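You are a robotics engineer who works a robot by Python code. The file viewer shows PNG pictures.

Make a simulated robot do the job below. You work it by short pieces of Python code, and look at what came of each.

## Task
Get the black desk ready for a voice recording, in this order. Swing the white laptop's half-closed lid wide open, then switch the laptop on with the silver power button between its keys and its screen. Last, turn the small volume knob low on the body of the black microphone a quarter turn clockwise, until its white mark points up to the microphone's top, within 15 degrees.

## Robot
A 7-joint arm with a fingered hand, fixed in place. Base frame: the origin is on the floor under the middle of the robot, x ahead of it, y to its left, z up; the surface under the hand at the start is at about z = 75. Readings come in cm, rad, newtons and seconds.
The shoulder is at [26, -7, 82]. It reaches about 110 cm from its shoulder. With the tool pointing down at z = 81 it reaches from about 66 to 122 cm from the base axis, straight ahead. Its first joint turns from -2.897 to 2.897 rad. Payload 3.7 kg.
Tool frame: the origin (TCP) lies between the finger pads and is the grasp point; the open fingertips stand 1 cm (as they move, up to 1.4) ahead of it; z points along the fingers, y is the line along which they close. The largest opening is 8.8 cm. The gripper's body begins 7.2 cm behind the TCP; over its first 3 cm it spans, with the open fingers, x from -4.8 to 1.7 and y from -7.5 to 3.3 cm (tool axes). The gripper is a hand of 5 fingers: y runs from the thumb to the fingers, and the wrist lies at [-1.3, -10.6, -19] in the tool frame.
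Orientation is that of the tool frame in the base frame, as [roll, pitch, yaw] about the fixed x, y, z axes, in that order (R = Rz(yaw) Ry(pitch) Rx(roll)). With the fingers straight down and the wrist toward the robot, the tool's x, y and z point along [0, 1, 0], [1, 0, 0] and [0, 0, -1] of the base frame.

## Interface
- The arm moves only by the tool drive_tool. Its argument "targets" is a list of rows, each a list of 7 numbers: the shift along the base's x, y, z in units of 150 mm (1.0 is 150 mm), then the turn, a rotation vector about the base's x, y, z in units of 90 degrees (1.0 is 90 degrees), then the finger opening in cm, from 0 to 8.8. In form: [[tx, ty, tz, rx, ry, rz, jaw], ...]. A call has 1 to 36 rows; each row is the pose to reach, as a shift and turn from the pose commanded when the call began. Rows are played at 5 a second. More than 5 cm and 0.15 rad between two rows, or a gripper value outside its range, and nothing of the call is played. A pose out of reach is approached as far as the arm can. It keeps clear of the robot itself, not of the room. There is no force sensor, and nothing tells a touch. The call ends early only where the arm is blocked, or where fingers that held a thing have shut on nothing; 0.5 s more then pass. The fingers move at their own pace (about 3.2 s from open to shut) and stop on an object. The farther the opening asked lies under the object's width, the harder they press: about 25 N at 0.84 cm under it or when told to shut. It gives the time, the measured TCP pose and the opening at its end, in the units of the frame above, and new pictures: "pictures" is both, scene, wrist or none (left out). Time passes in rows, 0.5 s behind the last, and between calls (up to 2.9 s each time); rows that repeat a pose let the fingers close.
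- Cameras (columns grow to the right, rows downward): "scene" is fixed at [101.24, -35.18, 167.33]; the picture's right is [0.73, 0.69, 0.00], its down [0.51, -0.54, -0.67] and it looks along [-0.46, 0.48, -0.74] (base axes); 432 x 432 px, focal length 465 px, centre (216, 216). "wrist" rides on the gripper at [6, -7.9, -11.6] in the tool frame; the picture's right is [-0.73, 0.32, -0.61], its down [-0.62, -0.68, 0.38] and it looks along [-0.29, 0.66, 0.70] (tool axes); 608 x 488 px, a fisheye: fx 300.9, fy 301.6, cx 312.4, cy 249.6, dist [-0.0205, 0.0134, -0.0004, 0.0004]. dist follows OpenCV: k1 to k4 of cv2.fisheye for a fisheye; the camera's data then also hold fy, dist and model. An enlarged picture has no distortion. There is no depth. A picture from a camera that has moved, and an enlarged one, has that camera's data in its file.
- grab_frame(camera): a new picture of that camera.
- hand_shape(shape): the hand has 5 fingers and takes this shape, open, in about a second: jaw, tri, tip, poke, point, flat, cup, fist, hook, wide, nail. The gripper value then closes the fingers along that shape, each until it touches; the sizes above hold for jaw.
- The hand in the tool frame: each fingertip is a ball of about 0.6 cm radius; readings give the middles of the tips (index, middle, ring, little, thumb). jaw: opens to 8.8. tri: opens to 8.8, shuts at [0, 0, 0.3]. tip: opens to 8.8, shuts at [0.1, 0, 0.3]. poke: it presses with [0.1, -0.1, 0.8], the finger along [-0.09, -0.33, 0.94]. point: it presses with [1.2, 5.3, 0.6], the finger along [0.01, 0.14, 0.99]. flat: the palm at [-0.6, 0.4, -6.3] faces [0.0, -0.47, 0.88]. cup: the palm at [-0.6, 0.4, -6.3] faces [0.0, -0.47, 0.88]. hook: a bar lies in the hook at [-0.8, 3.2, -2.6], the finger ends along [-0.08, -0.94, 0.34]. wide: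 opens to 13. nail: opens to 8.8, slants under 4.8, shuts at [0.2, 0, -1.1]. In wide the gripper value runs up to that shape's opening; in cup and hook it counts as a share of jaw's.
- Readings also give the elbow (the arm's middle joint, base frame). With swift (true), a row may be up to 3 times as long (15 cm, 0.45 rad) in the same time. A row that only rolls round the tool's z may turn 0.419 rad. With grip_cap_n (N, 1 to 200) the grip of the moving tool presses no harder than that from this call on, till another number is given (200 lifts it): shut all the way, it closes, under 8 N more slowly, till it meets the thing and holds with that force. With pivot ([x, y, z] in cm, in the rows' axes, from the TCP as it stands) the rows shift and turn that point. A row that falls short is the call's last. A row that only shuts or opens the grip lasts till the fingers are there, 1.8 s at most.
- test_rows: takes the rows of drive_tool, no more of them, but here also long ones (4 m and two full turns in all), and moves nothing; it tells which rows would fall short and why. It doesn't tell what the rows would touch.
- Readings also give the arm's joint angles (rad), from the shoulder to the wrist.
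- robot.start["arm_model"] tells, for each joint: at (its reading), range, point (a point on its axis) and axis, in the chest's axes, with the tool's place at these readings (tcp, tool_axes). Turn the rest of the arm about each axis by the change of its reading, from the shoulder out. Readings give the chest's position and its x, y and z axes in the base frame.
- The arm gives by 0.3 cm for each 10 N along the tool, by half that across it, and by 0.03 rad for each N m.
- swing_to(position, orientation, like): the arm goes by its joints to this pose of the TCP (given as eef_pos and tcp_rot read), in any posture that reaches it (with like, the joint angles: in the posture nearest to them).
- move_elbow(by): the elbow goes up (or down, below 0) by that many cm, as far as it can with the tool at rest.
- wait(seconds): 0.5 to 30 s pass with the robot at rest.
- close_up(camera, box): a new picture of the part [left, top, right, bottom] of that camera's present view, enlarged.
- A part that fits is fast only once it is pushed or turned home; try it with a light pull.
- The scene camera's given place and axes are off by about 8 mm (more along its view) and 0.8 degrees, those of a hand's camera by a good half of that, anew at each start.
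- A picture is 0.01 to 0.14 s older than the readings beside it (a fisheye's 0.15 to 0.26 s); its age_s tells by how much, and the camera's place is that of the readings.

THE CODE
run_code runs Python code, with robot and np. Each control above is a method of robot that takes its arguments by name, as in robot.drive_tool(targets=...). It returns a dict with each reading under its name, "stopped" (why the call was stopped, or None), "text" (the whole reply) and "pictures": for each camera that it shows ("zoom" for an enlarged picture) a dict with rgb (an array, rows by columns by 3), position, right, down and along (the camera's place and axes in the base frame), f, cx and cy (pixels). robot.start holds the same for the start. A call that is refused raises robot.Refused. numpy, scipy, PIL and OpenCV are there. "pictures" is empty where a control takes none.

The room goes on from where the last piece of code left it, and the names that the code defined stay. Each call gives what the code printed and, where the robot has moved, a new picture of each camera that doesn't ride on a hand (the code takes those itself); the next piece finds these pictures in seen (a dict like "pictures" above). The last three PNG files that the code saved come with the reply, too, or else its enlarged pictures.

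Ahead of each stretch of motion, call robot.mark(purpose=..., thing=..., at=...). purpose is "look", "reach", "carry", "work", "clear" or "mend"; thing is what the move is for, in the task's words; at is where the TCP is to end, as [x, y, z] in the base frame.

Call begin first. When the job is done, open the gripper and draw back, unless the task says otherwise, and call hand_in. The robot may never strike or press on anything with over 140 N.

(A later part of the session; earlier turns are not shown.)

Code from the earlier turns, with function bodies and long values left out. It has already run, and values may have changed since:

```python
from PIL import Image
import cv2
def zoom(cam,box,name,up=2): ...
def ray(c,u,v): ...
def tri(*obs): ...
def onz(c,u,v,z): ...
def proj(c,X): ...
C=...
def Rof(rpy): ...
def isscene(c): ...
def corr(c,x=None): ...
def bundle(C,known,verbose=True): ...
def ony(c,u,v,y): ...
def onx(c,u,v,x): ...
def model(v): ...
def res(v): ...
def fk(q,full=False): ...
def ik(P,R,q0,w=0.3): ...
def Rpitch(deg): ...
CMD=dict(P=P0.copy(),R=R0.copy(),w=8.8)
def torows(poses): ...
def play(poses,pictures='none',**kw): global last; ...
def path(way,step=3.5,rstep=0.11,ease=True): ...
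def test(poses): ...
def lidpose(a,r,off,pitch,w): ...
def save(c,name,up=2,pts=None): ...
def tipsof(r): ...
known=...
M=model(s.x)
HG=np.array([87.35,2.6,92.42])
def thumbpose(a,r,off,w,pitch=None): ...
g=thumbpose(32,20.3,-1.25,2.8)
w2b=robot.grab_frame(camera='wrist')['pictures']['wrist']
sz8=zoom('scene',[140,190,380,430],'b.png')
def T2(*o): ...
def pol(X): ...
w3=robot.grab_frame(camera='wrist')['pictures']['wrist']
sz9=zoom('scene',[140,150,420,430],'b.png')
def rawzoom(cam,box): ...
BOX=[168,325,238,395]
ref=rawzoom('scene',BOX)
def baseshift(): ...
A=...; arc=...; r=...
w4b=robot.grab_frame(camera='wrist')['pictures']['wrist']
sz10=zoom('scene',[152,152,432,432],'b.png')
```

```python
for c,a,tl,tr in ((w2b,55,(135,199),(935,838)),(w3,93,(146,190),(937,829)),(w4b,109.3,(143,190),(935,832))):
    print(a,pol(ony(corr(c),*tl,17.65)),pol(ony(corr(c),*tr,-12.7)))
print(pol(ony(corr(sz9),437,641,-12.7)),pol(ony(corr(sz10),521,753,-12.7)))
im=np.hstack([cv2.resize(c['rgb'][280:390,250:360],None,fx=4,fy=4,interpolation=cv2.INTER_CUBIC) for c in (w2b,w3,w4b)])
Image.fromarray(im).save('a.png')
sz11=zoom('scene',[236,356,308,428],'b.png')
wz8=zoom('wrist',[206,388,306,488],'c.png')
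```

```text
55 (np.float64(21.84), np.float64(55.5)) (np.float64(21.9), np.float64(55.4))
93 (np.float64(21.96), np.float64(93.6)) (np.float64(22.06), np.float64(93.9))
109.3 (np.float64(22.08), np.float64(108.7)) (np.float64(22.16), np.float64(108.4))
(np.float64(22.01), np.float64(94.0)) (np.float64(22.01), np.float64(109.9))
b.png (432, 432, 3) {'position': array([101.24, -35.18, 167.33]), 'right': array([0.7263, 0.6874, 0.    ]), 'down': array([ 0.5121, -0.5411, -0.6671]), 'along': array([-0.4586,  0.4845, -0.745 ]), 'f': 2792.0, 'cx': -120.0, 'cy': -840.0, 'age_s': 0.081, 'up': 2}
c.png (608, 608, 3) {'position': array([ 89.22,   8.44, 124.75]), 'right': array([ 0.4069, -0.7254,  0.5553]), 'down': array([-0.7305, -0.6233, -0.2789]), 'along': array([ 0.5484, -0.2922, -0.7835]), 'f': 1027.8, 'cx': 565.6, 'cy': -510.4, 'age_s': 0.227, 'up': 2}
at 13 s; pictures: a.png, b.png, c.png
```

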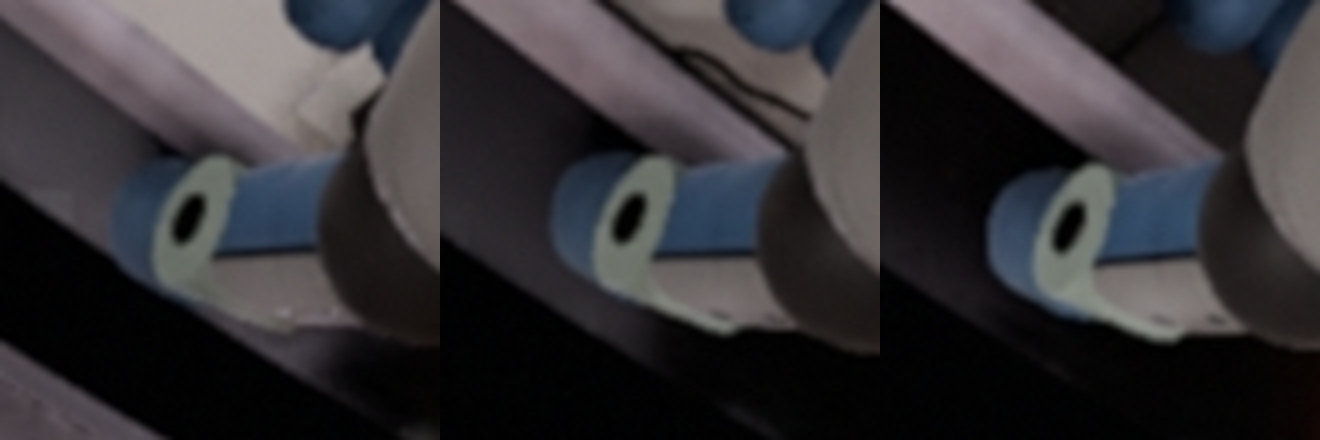

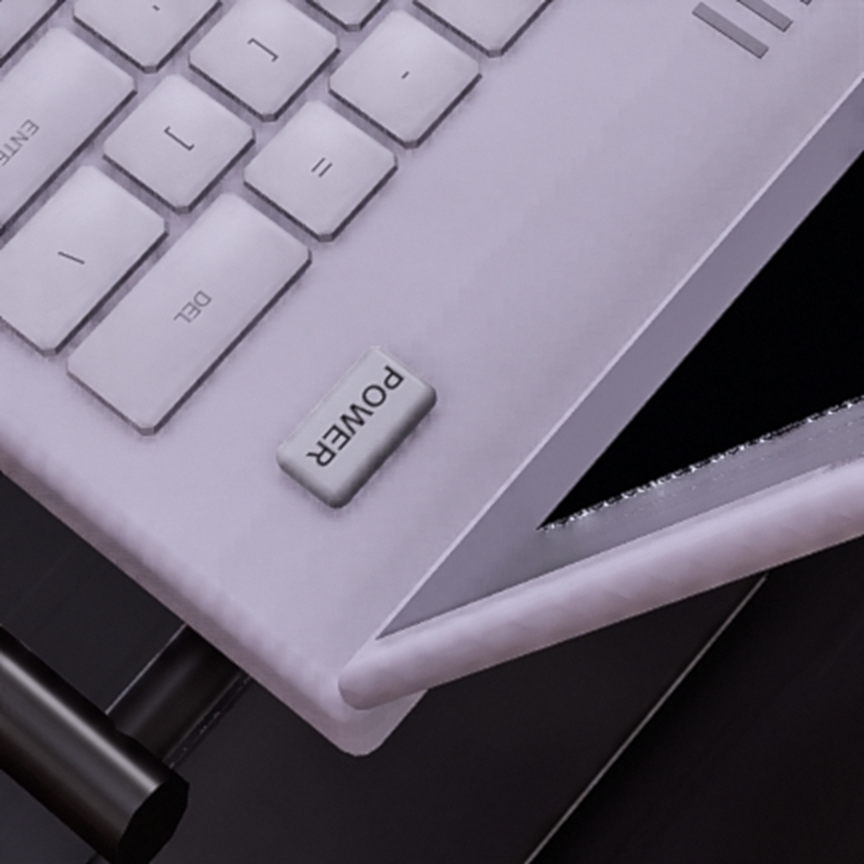

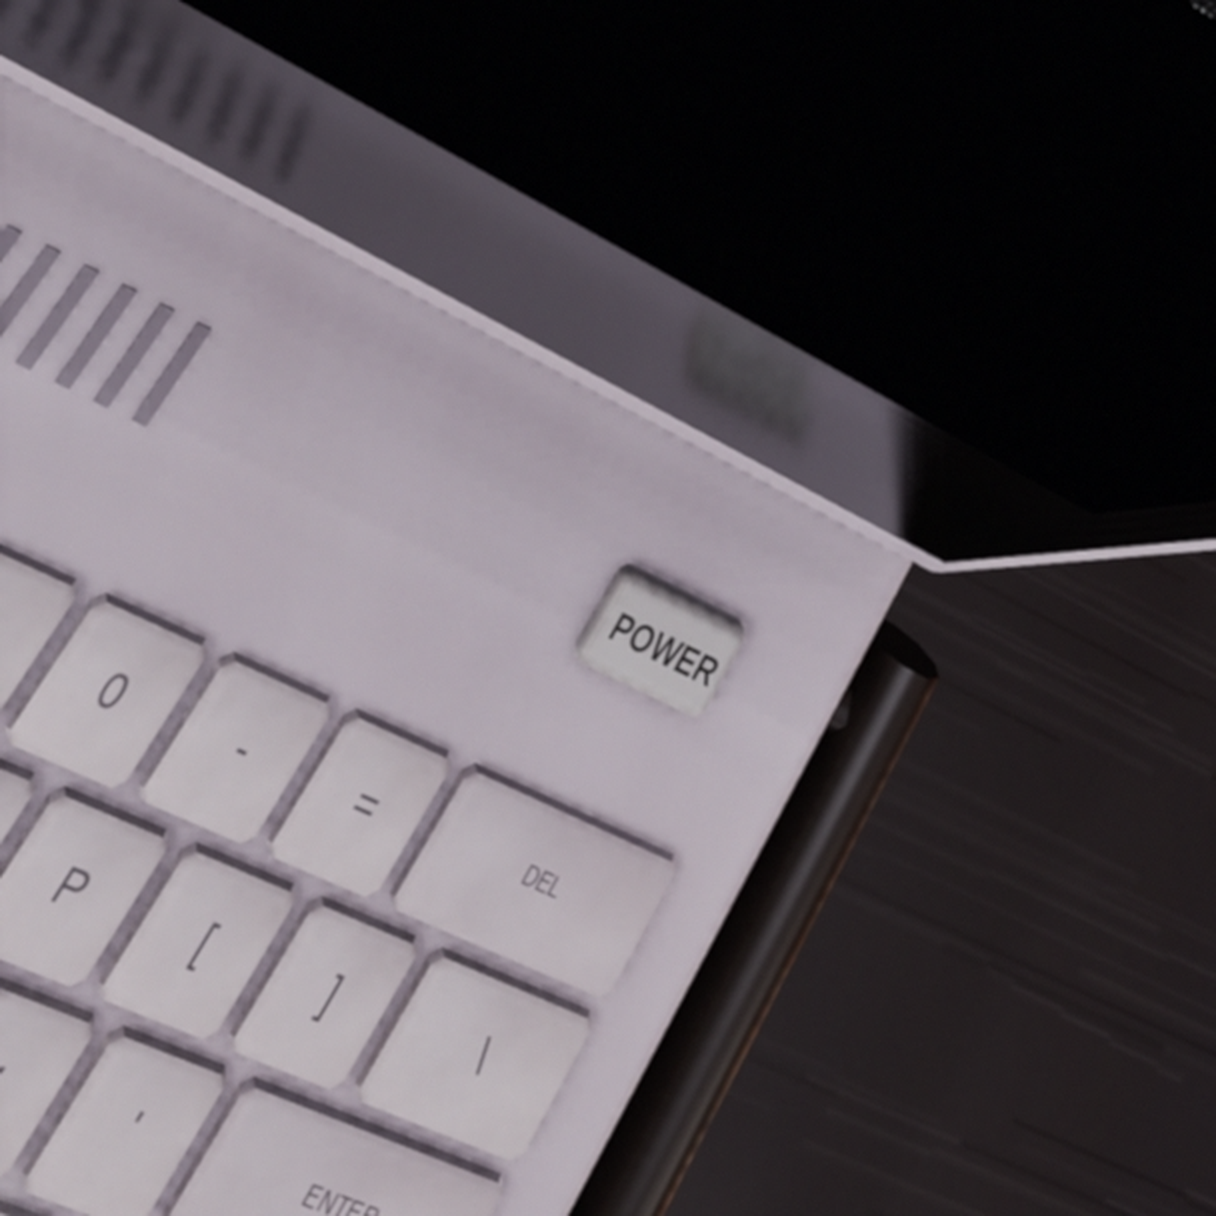

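```python
BOX2=[285,360,357,432]
l0=rawzoom('scene',BOX2)
arc=[thumbpose(110.5,20.3,-0.65,2.8)]
robot.mark(purpose='work',thing="white laptop's lid",at=[float(x) for x in arc[-1][0]])
r=play(arc);A=110.5
print(baseshift())
l1=rawzoom('scene',BOX2)
w5=robot.grab_frame(camera='wrist')['pictures']['wrist']
Image.fromarray(np.hstack([cv2.resize(c['rgb'][280:390,250:360],None,fx=4,fy=4,interpolation=cv2.INTER_CUBIC) for c in (w3,w4b,w5)])).save('a.png')
Image.fromarray(np.vstack([l0['rgb'],l1['rgb']])).save('b.png')
def shift(c0,c1,x0,y0,x1,y1):
    a=cv2.cvtColor(c0['rgb'],cv2.COLOR_RGB2GRAY);b=cv2.cvtColor(c1['rgb'],cv2.COLOR_RGB2GRAY)
    m=cv2.matchTemplate(b,a[y0:y1,x0:x1],cv2.TM_CCOEFF_NORMED);_,v,_,loc=cv2.minMaxLoc(m)
    return np.array(loc)-[x0,y0],round(v,2)
print(shift(l0,l1,160,170,240,240))
```

```text
t: 13.7
eef_pos: [95.87, 2.59, 111.78]
tcp_rot: [-2.983, 0.002, 1.571]
width: 2.83
shape: jaw
fingertips: [[0.55, 2.05, 0.32], [-0.95, 2.02, 0.32], [-2.34, 2.09, 0.01], [-3.58, 2.16, -0.95], [0.03, -2.19, 0.28]]
joint angles: [-2.651, -0.663, -1.813, 1.045, -0.93, 1.424, 0.55]
elbow: [54.14, -17.41, 118.15]
joints allow a turn about the tool's z of: [0.698, -1.396]
chest position: [26.13, -0.08, 81.9]
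chest axes: [[1.0, 0.0, -0.0012], [0.0, 1.0, 0.0004], [0.0012, -0.0004, 1.0]]
stopped None err [-0.12 -0.01  0.07] [-0.11  0.14  0.01]
(array([0, 0]), 0.99)
(array([18, 17]), 0.99)
at 14 s; pictures: scene, a.png, b.png
```

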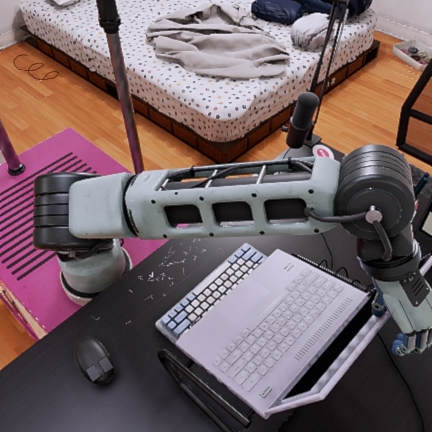

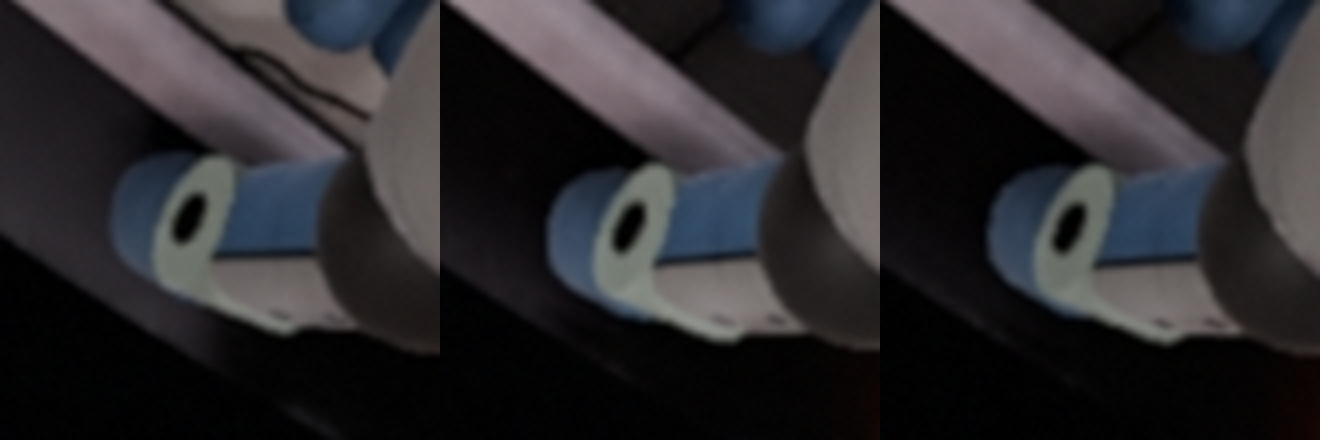

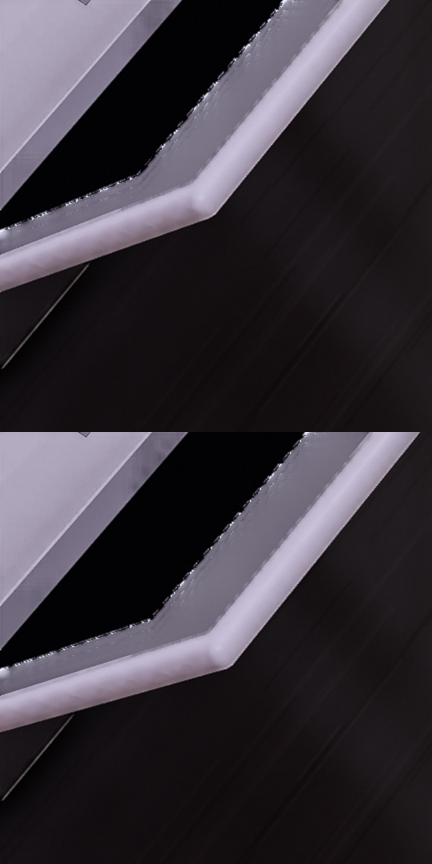

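```python
def tp(a,r=20.3,off=-0.65,w=2.8): return thumbpose(a,r,off,w,98.95+(a-110.5)*0.35)
for a in (115.0,120.0):
    arc=[tp(x) for x in np.linspace(A,a,3)[1:]]
    robot.mark(purpose='work',thing="white laptop's lid",at=[float(x) for x in arc[-1][0]])
    r=play(arc);A=a
    w6=robot.grab_frame(camera='wrist')['pictures']['wrist']
    sh=baseshift();ex=r['eef_pos'][0]-CMD['P'][0];ty=r['fingertips'][4][1]
    th=shift(w5,w6,274,320,312,364);lc=shift(w5,w6,440,398,472,426)
    print('>>>',a,sh,ex,ty,th,lc)
    if np.abs(sh[0]).max()>1 or ex<-0.25 or np.abs(th[0]).max()>2: break
save(w6,'a.png',2)
sz12=zoom('scene',[152,152,432,432],'b.png');save(sz12,'b.png',2,list(M.values()))
```

```text
t: 14.6
eef_pos: [97.4, 2.57, 111.37]
tcp_rot: [-2.956, 0.0, 1.573]
width: 3.03
shape: jaw
fingertips: [[0.55, 2.05, 0.32], [-0.95, 2.02, 0.32], [-2.34, 2.09, 0.01], [-3.58, 2.16, -0.95], [0.02, -2.39, 0.26]]
joint angles: [-2.712, -0.705, -1.84, 0.96, -0.946, 1.471, 0.518]
elbow: [55.91, -16.46, 116.83]
joints allow a turn about the tool's z of: [0.524, -1.222]
chest position: [26.12, -0.08, 81.91]
chest axes: [[1.0, -0.0001, -0.0011], [0.0001, 1.0, 0.0004], [0.0011, -0.0004, 1.0]]
stopped None err [-0.08 -0.03  0.28] [-0.    0.11  0.13]
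>>> 115.0 (array([ 0, -2]), 0.97) -0.07608270564652742 -2.39 (array([-2,  4]), 0.98) (array([-2,  5]), 0.82)
b.png (432, 432, 3) {'position': array([101.24, -35.18, 167.33]), 'right': array([0.7263, 0.6874, 0.    ]), 'down': array([ 0.5121, -0.5411, -0.6671]), 'along': array([-0.4586,  0.4845, -0.745 ]), 'f': 717.9, 'cx': 98.7, 'cy': 98.7, 'age_s': 0.067, 'up': 2}
at 15 s; pictures: scene, a.png, b.png
```

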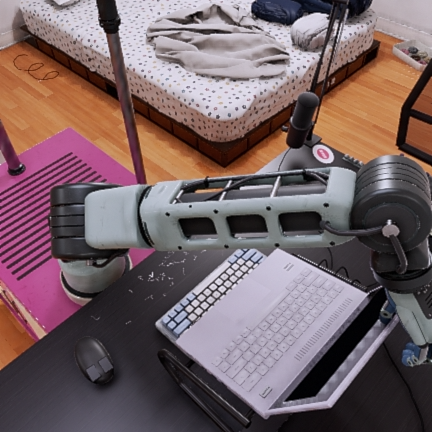

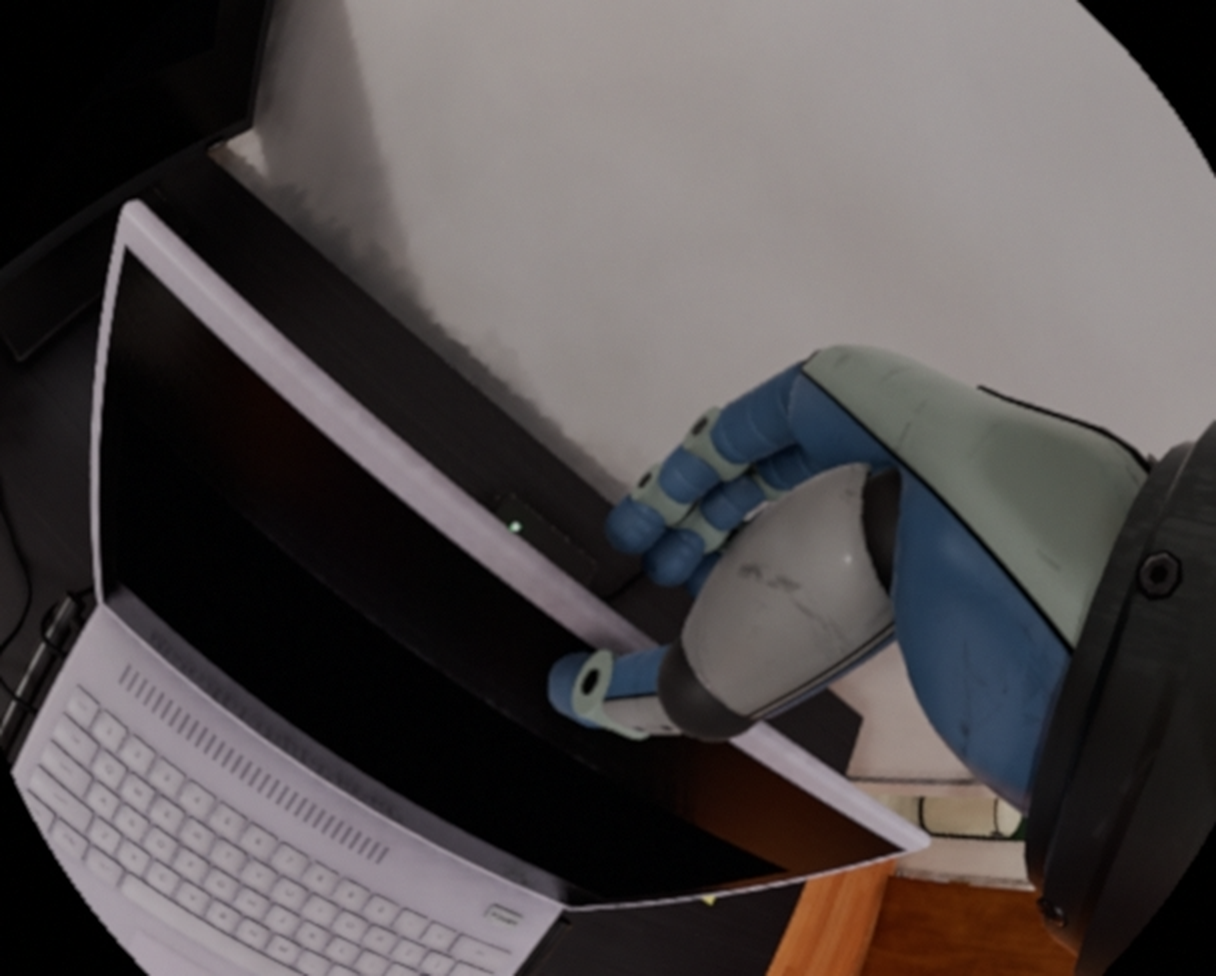

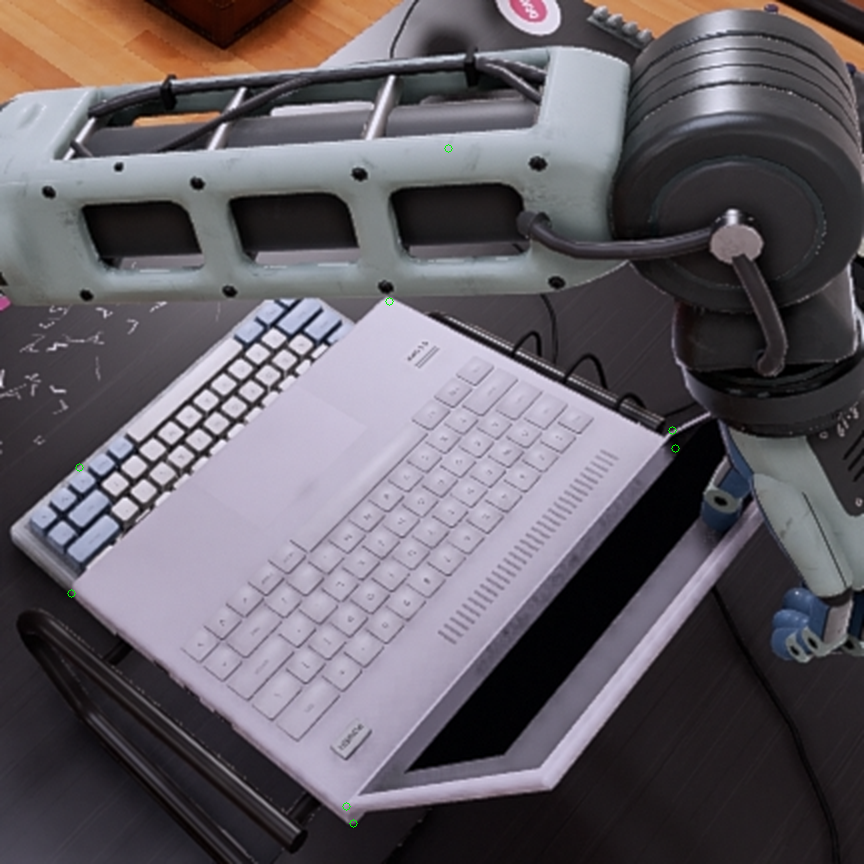

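```python
C['power']=[(sz11,356,415),(wz8,664,650)]
C['eq']=[(sz11,322,167),(wz8,366,805)]
C['vent']=[(sz11,763,53),(wz8,204,326)]
C['bsl']=[(sz11,71,257),(wz8,483,1055)]
CAL=bundle(C,known)
BT=T2(*C['power'])[0];print(BT)
Rb=Rpitch(72)
hover=(BT+np.array([-2.6,0,10.5]),Rb,2.8)
way=[thumbpose(113.3,21.0,-1.0,2.8,99.5),thumbpose(112.5,23.6,-1.2,2.8,97),(np.array([94.0,2.0,116.0]),Rpitch(92),2.8),(np.array([87.0,-2.5,112.5]),Rpitch(82),2.8),hover]
ps=path(way,step=2.8)
for p,R,w in ps: print(p.round(1),(p+R@[-0.9,2.05,0.32]).round(1))
test(ps)
```

```text
[-1.100e-01 -1.000e-02  3.900e-01  1.300e-01 -1.260e+00  2.400e-01
 -2.100e-01  5.300e-01  3.400e-01  4.000e-01  7.000e-02  4.000e-02
  7.531e+01] 13.020268762228348
mictop (array([44.79, 55.78, 96.52]), [0.07, 0.07])
bc1 (array([44.63, 66.59, 77.02]), [0.34, 0.34])
bc2 (array([44.57, 61.94, 76.42]), [0.03, 0.03])
pill1 (array([54.78, 65.13, 76.82]), [0.0, 0.0])
pill5 (array([61.14, 65.14, 76.79]), [0.01, 0.01])
tie (array([68.07, 54.51, 75.8 ]), [0.09, 0.09])
kbc (array([55.69, -9.46, 76.73]), [0.01, 0.01])
lapFR (array([ 66.48, -12.33,  87.33]), [0.01, 0.01])
purple (array([72.59, 55.89, 93.71]), [0.07, 0.07])
V (array([42.2 , -3.75, 75.3 ]), [0.02, 0.02])
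dash (array([ 50.08, -12.94,  75.32]), [0.01, 0.01])
dash2 (array([44.14, -7.43, 75.29]), [0.02, 0.02])
tick (array([48.35, -6.71, 75.34]), [0.02, 0.02])
L (array([41.35,  8.08, 75.35]), [0.02, 0.02])
post (array([10.39, 22.73, 62.9 ]), [0.01, 0.01])
lidTL (array([ 69.22,  17.54, 104.54]), [0.01, 0.01])
lidTR (array([ 69.3 , -12.65, 104.45]), [0.03, 0.03])
lapFL (array([66.82, 17.6 , 86.3 ]), [0.06, 0.06])
power (array([85.34, -9.49, 92.38]), [0.01, 0.01])
eq (array([82.58, -6.89, 91.64]), [0.02, 0.02])
vent (array([86.16, -1.57, 92.22]), [0.01, 0.01])
bsl (array([ 80.8 , -10.14,  91.26]), [0.03, 0.03])
[85.34 -9.49 92.38]
[ 96.9   2.6 111.9] [ 98.9   1.7 111.2]
[ 97.2   2.6 113.8] [ 99.2   1.7 113.2]
[ 96.5   2.5 115.5] [ 98.5   1.6 115. ]
[ 93.6   1.9 116. ] [ 95.7   1.  115.6]
[ 91.3   0.8 115.4] [ 9.340e+01 -1.000e-01  1.151e+02]
[ 89.1  -0.6 114.2] [ 91.2  -1.5 114.1]
[ 87.4  -2.1 112.8] [ 89.4  -3.  112.8]
[ 86.1  -3.5 111.4] [ 88.1  -4.4 111.4]
[ 84.9  -5.  109.7] [ 87.   -5.9 109.8]
[ 83.9  -6.4 107.7] [ 86.   -7.3 107.9]
[ 83.2  -7.9 105.5] [ 85.2  -8.8 105.7]
[ 82.8  -9.  103.8] [ 84.9  -9.9 104.1]
[ 82.7  -9.5 102.9] [ 84.8 -10.4 103.2]
every row is in reach
fingertips at the last pose, as now bent (base frame): [[84.6, -9.1, 103.3], [84.6, -10.5, 103.3], [84.6, -11.9, 103.6], [84.4, -13.2, 104.6], [80.5, -9.6, 101.9]]
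at 15 s; pictures: scene
```

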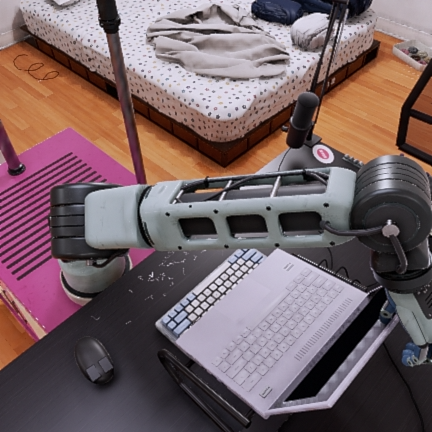

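```python
robot.mark(purpose='clear',thing="white laptop's lid",at=[float(x) for x in ps[2][0]])
r=play([thumbpose(113.3,20.4,-0.9,2.8,99.8)]+ps[:3])
robot.mark(purpose='reach',thing="silver power button",at=[float(x) for x in hover[0]])
r=play(path(way[2:],step=3.0))
r=robot.hand_shape(shape='poke');print(r['text']);CMD['w']=r['width']
w7=robot.grab_frame(camera='wrist')['pictures']['wrist'];save(w7,'a.png',2,np.r_[[BT],tipsof(r)])
sz13=zoom('scene',[192,252,372,432],'b.png');save(sz13,'b.png',2,np.r_[[BT],tipsof(r)])
r7=r
```

```text
t: 15.9
eef_pos: [96.39, 2.4, 115.49]
tcp_rot: [-3.056, 0.003, 1.573]
width: 2.82
shape: jaw
fingertips: [[0.55, 2.05, 0.32], [-0.95, 2.02, 0.32], [-2.34, 2.09, 0.01], [-3.58, 2.16, -0.95], [-0.02, -1.91, 0.2]]
joint angles: [-2.672, -0.648, -1.808, 0.972, -0.956, 1.422, 0.518]
elbow: [53.75, -16.46, 118.42]
joints allow a turn about the tool's z of: [0.524, -1.222]
chest position: [26.14, -0.08, 81.9]
chest axes: [[1.0, 0.0001, -0.0012], [-0.0001, 1.0, 0.0005], [0.0012, -0.0005, 1.0]]
stopped None err [-0.12 -0.07 -0.  ] [-0.17 -0.09  0.13]
t: 18.5
eef_pos: [82.48, -9.47, 102.82]
tcp_rot: [2.83, 0.002, 1.573]
width: 2.82
shape: jaw
fingertips: [[0.55, 2.05, 0.32], [-0.95, 2.02, 0.32], [-2.34, 2.09, 0.01], [-3.58, 2.16, -0.95], [-0.02, -2.02, 0.24]]
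joint angles: [-1.464, -0.412, -1.222, 2.018, -1.131, 0.482, 0.895]
elbow: [28.07, -24.59, 125.35]
joints allow a turn about the tool's z of: [3.665, -3.665]
chest position: [26.11, -0.09, 81.91]
chest axes: [[1.0, 0.0, -0.0009], [0.0, 1.0, 0.0007], [0.0009, -0.0007, 1.0]]
stopped None err [-0.26  0.02 -0.06] [-0.11  0.15  0.13]
t: 20.1
eef_pos: [82.48, -9.46, 102.84]
tcp_rot: [2.831, 0.002, 1.572]
width: 0.0
shape: poke
fingertips: [[0.24, 0.29, 0.35], [-0.77, -0.18, -3.68], [-2.09, -0.63, -4.05], [-3.14, -0.67, -4.75], [1.01, 0.07, -3.03]]
joint angles: [-1.464, -0.412, -1.222, 2.018, -1.129, 0.483, 0.895]
elbow: [28.07, -24.59, 125.35]
chest position: [26.11, -0.09, 81.91]
chest axes: [[1.0, 0.0, -0.0009], [0.0, 1.0, 0.0007], [0.0009, -0.0007, 1.0]]
b.png (432, 432, 3) {'position': array([101.24, -35.18, 167.33]), 'right': array([0.7263, 0.6874, 0.    ]), 'down': array([ 0.5121, -0.5411, -0.6671]), 'along': array([-0.4586,  0.4845, -0.745 ]), 'f': 1116.8, 'cx': 57.6, 'cy': -86.4, 'age_s': 0.096, 'up': 2}
at 20 s; pictures: scene, a.png, b.png
```

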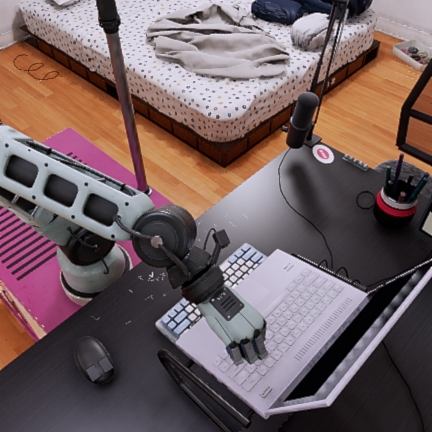

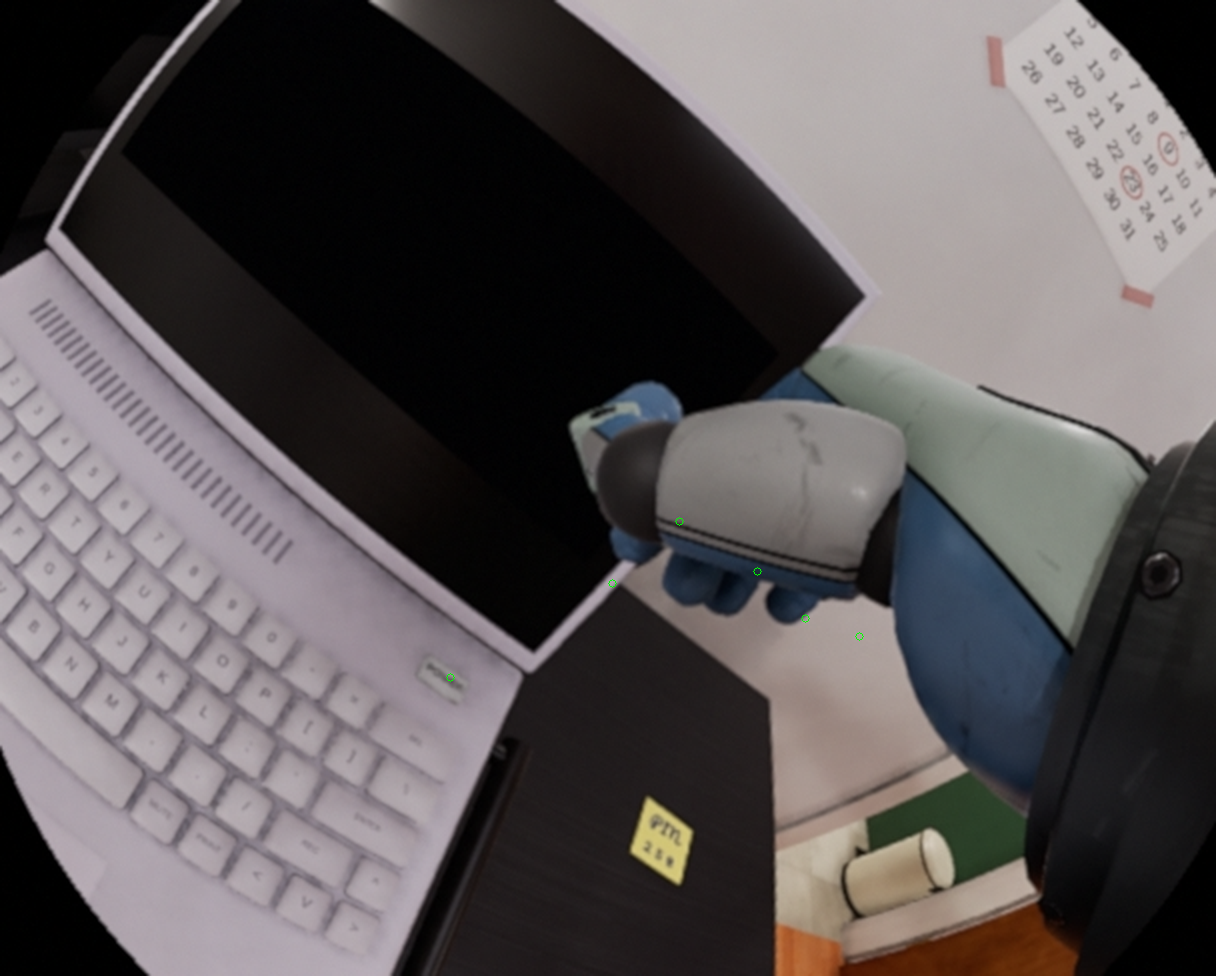

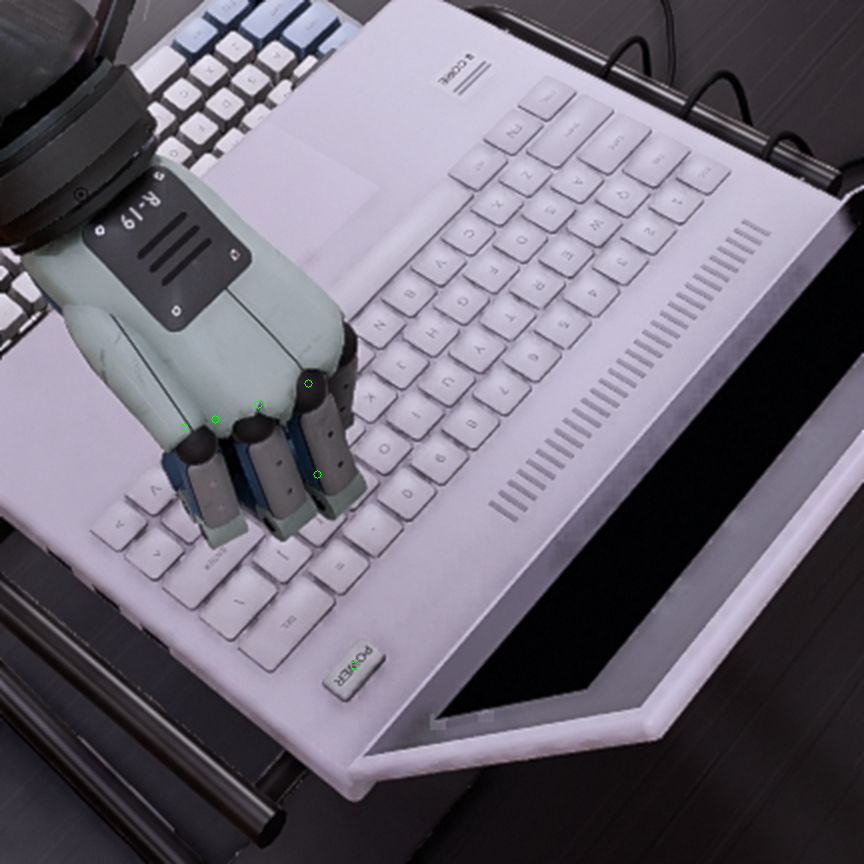

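```python
r=robot.grab_frame(camera='wrist');print(r['text'])
w7=r['pictures']['wrist'];save(w7,'a.png',2,np.r_[[BT],tipsof(r if 'fingertips' in r else r7)])
wz9=zoom('wrist',[130,260,260,390],'b.png')
sz13=zoom('scene',[210,315,310,415],'c.png')
print(baseshift())
```

```text
taken
b.png (608, 608, 3) {'position': array([ 71.44,  -3.61, 111.42]), 'right': array([ 0.1236, -0.7237,  0.6789]), 'down': array([-0.53  , -0.6265, -0.5714]), 'along': array([ 0.8389, -0.2892, -0.4611]), 'f': 1025.6, 'cx': 788.3, 'cy': -16.9, 'age_s': 0.243, 'up': 2}
c.png (432, 432, 3) {'position': array([101.24, -35.18, 167.33]), 'right': array([0.7263, 0.6874, 0.    ]), 'down': array([ 0.5121, -0.5411, -0.6671]), 'along': array([-0.4586,  0.4845, -0.745 ]), 'f': 2010.2, 'cx': 25.9, 'cy': -427.7, 'age_s': 0.096, 'up': 2}
(array([0, 0]), 0.97)
at 20 s; pictures: a.png, b.png, c.png
```

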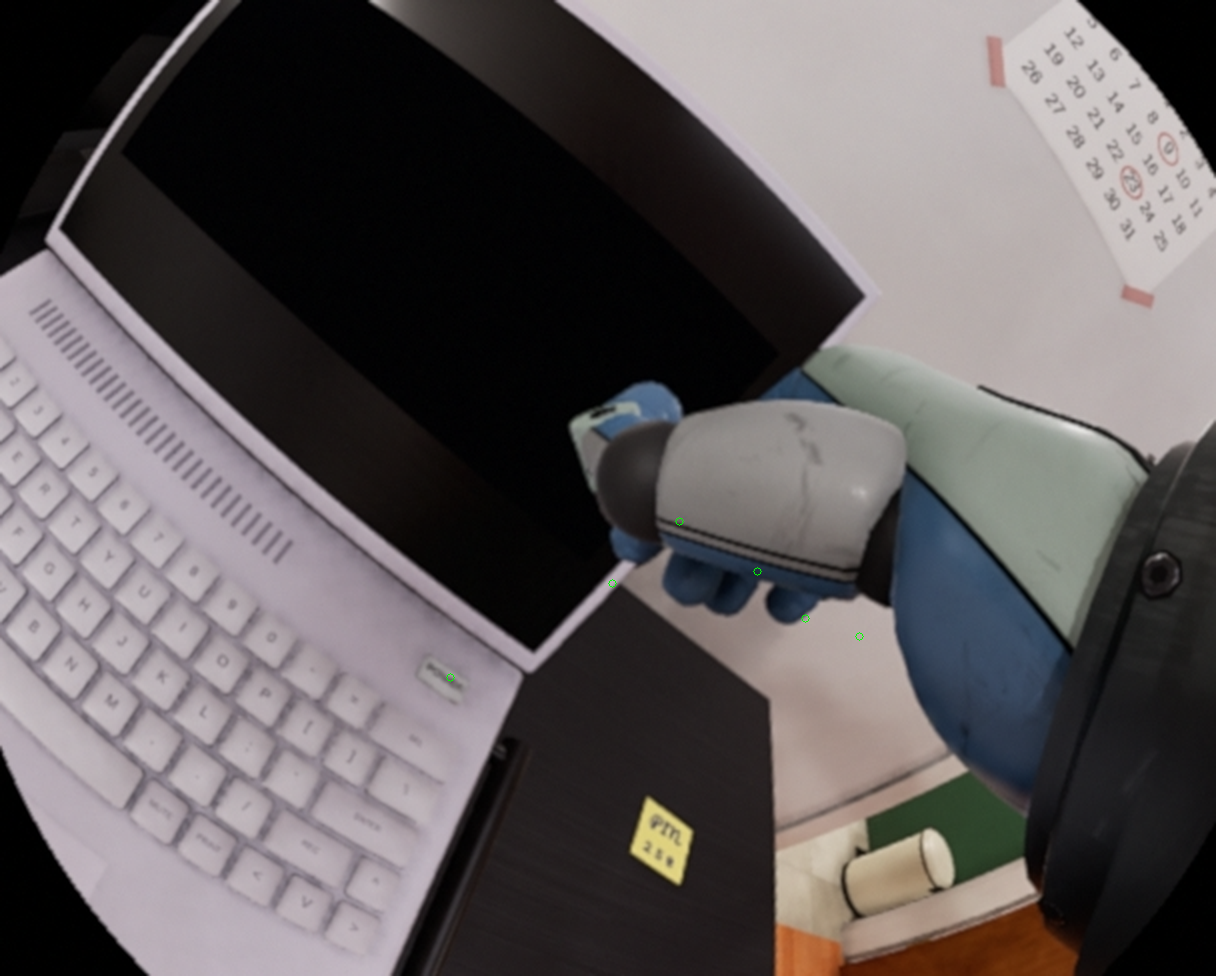

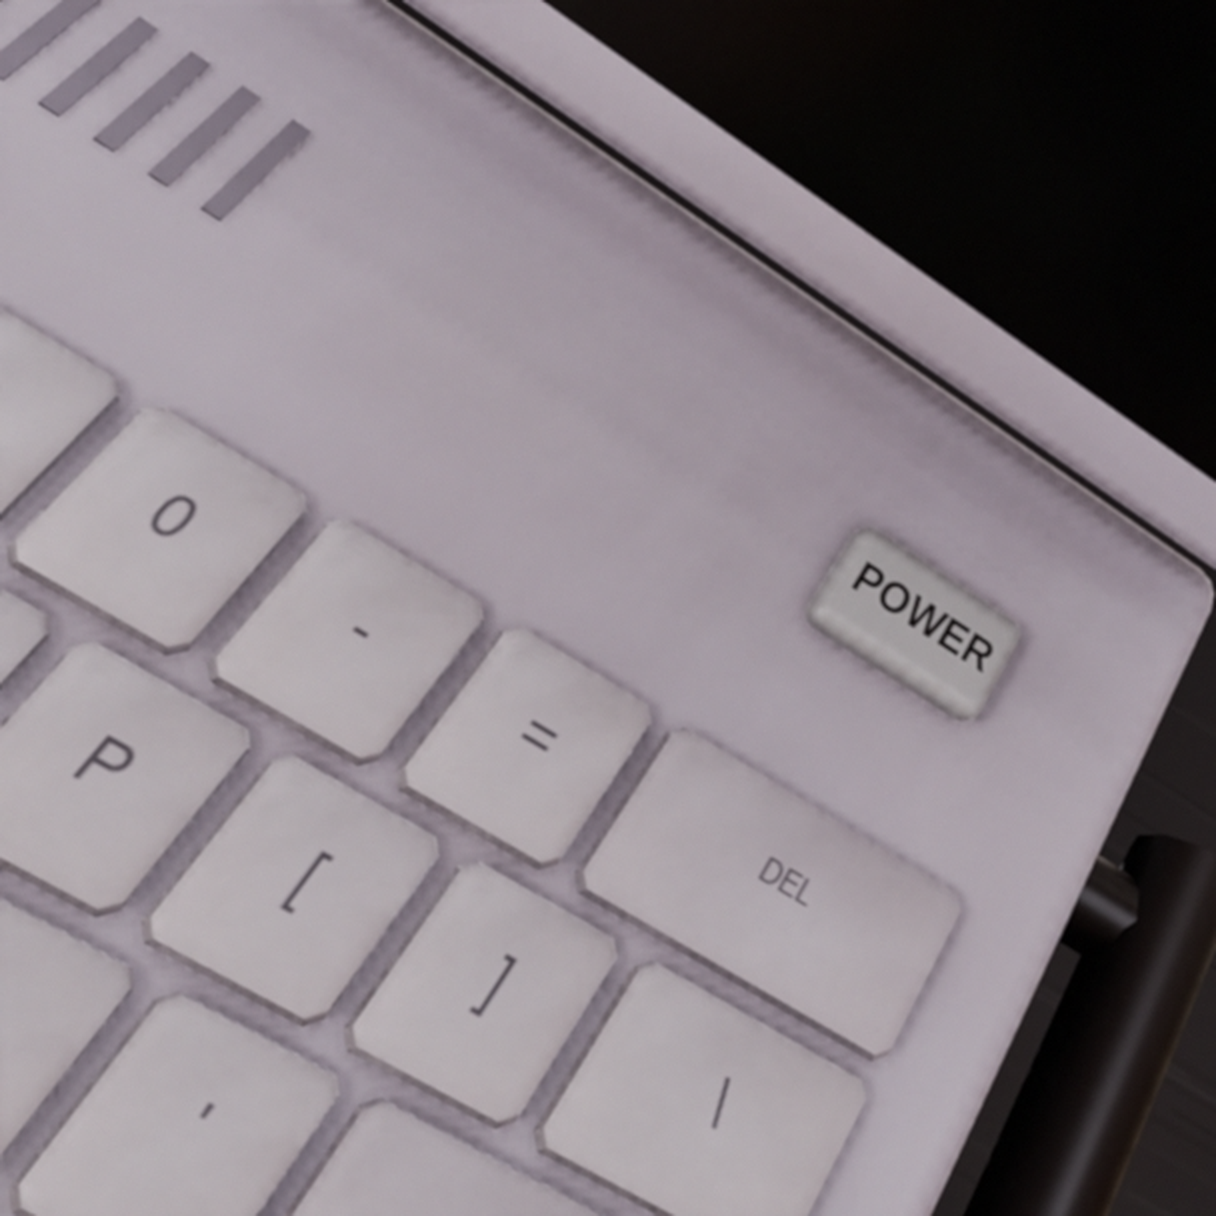

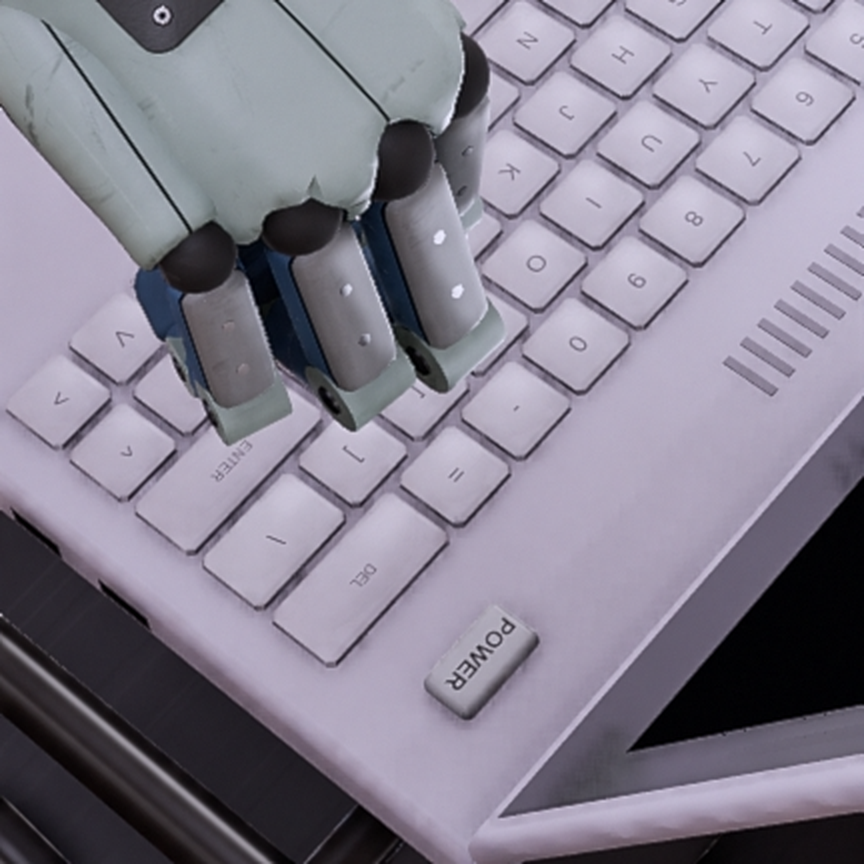

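```python
C['power'].append((wz9,925,617));C['eq'].append((wz9,539,735));C['vent'].append((wz9,302,127));C['bsl'].append((wz9,721,1102))
CAL=bundle(C,known,False);print(CAL.round(2))
for k in ('power','eq','vent','bsl'): print(k,T2(*C[k]))
BT=T2(*C['power'])[0]
nb=np.array([-np.sin(np.radians(12)),0,np.cos(np.radians(12))])
Rb=Rpitch(69)
TIP=np.array([0.17,0.12,0.25])
BIAS=np.array([0.2,0,0])
def pk(h): return (BT+nb*(h+0.6)-Rb@TIP+BIAS,Rb,0.0)
robot.mark(purpose='reach',thing="silver power button",at=[float(x) for x in pk(1.5)[0]])
r=play(path([pk(1.5)],step=2.4),grip_cap_n=200)
w8=robot.grab_frame(camera='wrist')['pictures']['wrist'];save(w8,'a.png',2,np.r_[[BT],tipsof(r)])
wz10=zoom('wrist',[240,250,350,360],'b.png');save(wz10,'b.png',2,np.r_[[BT],tipsof(r)])
sz14=zoom('scene',[220,330,310,420],'c.png');save(sz14,'c.png',2,np.r_[[BT],tipsof(r)])
print(tipsof(r)[0]-BT)
```

```text
[-0.38 -0.02  0.39  0.12 -1.05  0.16 -0.18  0.56  0.36  0.5   0.04  0.29]
power (array([85.35, -9.42, 92.23]), [0.02, 0.03, 0.02])
eq (array([82.6 , -6.81, 91.5 ]), [0.02, 0.02, 0.02])
vent (array([86.19, -1.51, 92.13]), [0.02, 0.02, 0.02])
bsl (array([ 80.81, -10.05,  91.1 ]), [0.03, 0.04, 0.03])
t: 22.3
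eef_pos: [84.78, -9.55, 94.52]
tcp_rot: [2.783, -0.001, 1.574]
width: 0.0
shape: poke
fingertips: [[0.14, 0.11, 0.31], [-0.75, -0.28, -3.96], [-2.17, -0.58, -4.72], [-3.14, -0.74, -5.2], [0.44, -0.28, -3.43]]
joint angles: [-2.286, -0.047, -2.356, 2.133, -1.045, -0.054, 0.977]
elbow: [31.73, -8.93, 128.58]
joints allow a turn about the tool's z of: [0.0, 0.0]
chest position: [26.11, -0.07, 81.91]
chest axes: [[1.0, 0.0, -0.001], [0.0, 1.0, 0.0004], [0.001, -0.0004, 1.0]]
stopped None err [-0.13  0.04  0.05] [0.06 0.45 0.18]
b.png (608, 608, 3) {'position': array([ 73.35,  -3.58, 102.65]), 'right': array([ 0.0929, -0.7271,  0.6803]), 'down': array([-0.501 , -0.6245, -0.5991]), 'along': array([ 0.8605, -0.2852, -0.4223]), 'f': 1553.5, 'cx': 402.0, 'cy': -2.3, 'age_s': 0.217, 'up': 2}
c.png (432, 432, 3) {'position': array([101.24, -35.18, 167.33]), 'right': array([0.7263, 0.6874, 0.    ]), 'down': array([ 0.5121, -0.5411, -0.6671]), 'along': array([-0.4586,  0.4845, -0.745 ]), 'f': 2233.6, 'cx': -19.2, 'cy': -547.2, 'age_s': 0.071, 'up': 2}
[-0.35865073  0.01092942  2.03846395]
at 22 s; pictures: scene, a.png, b.png, c.png
```

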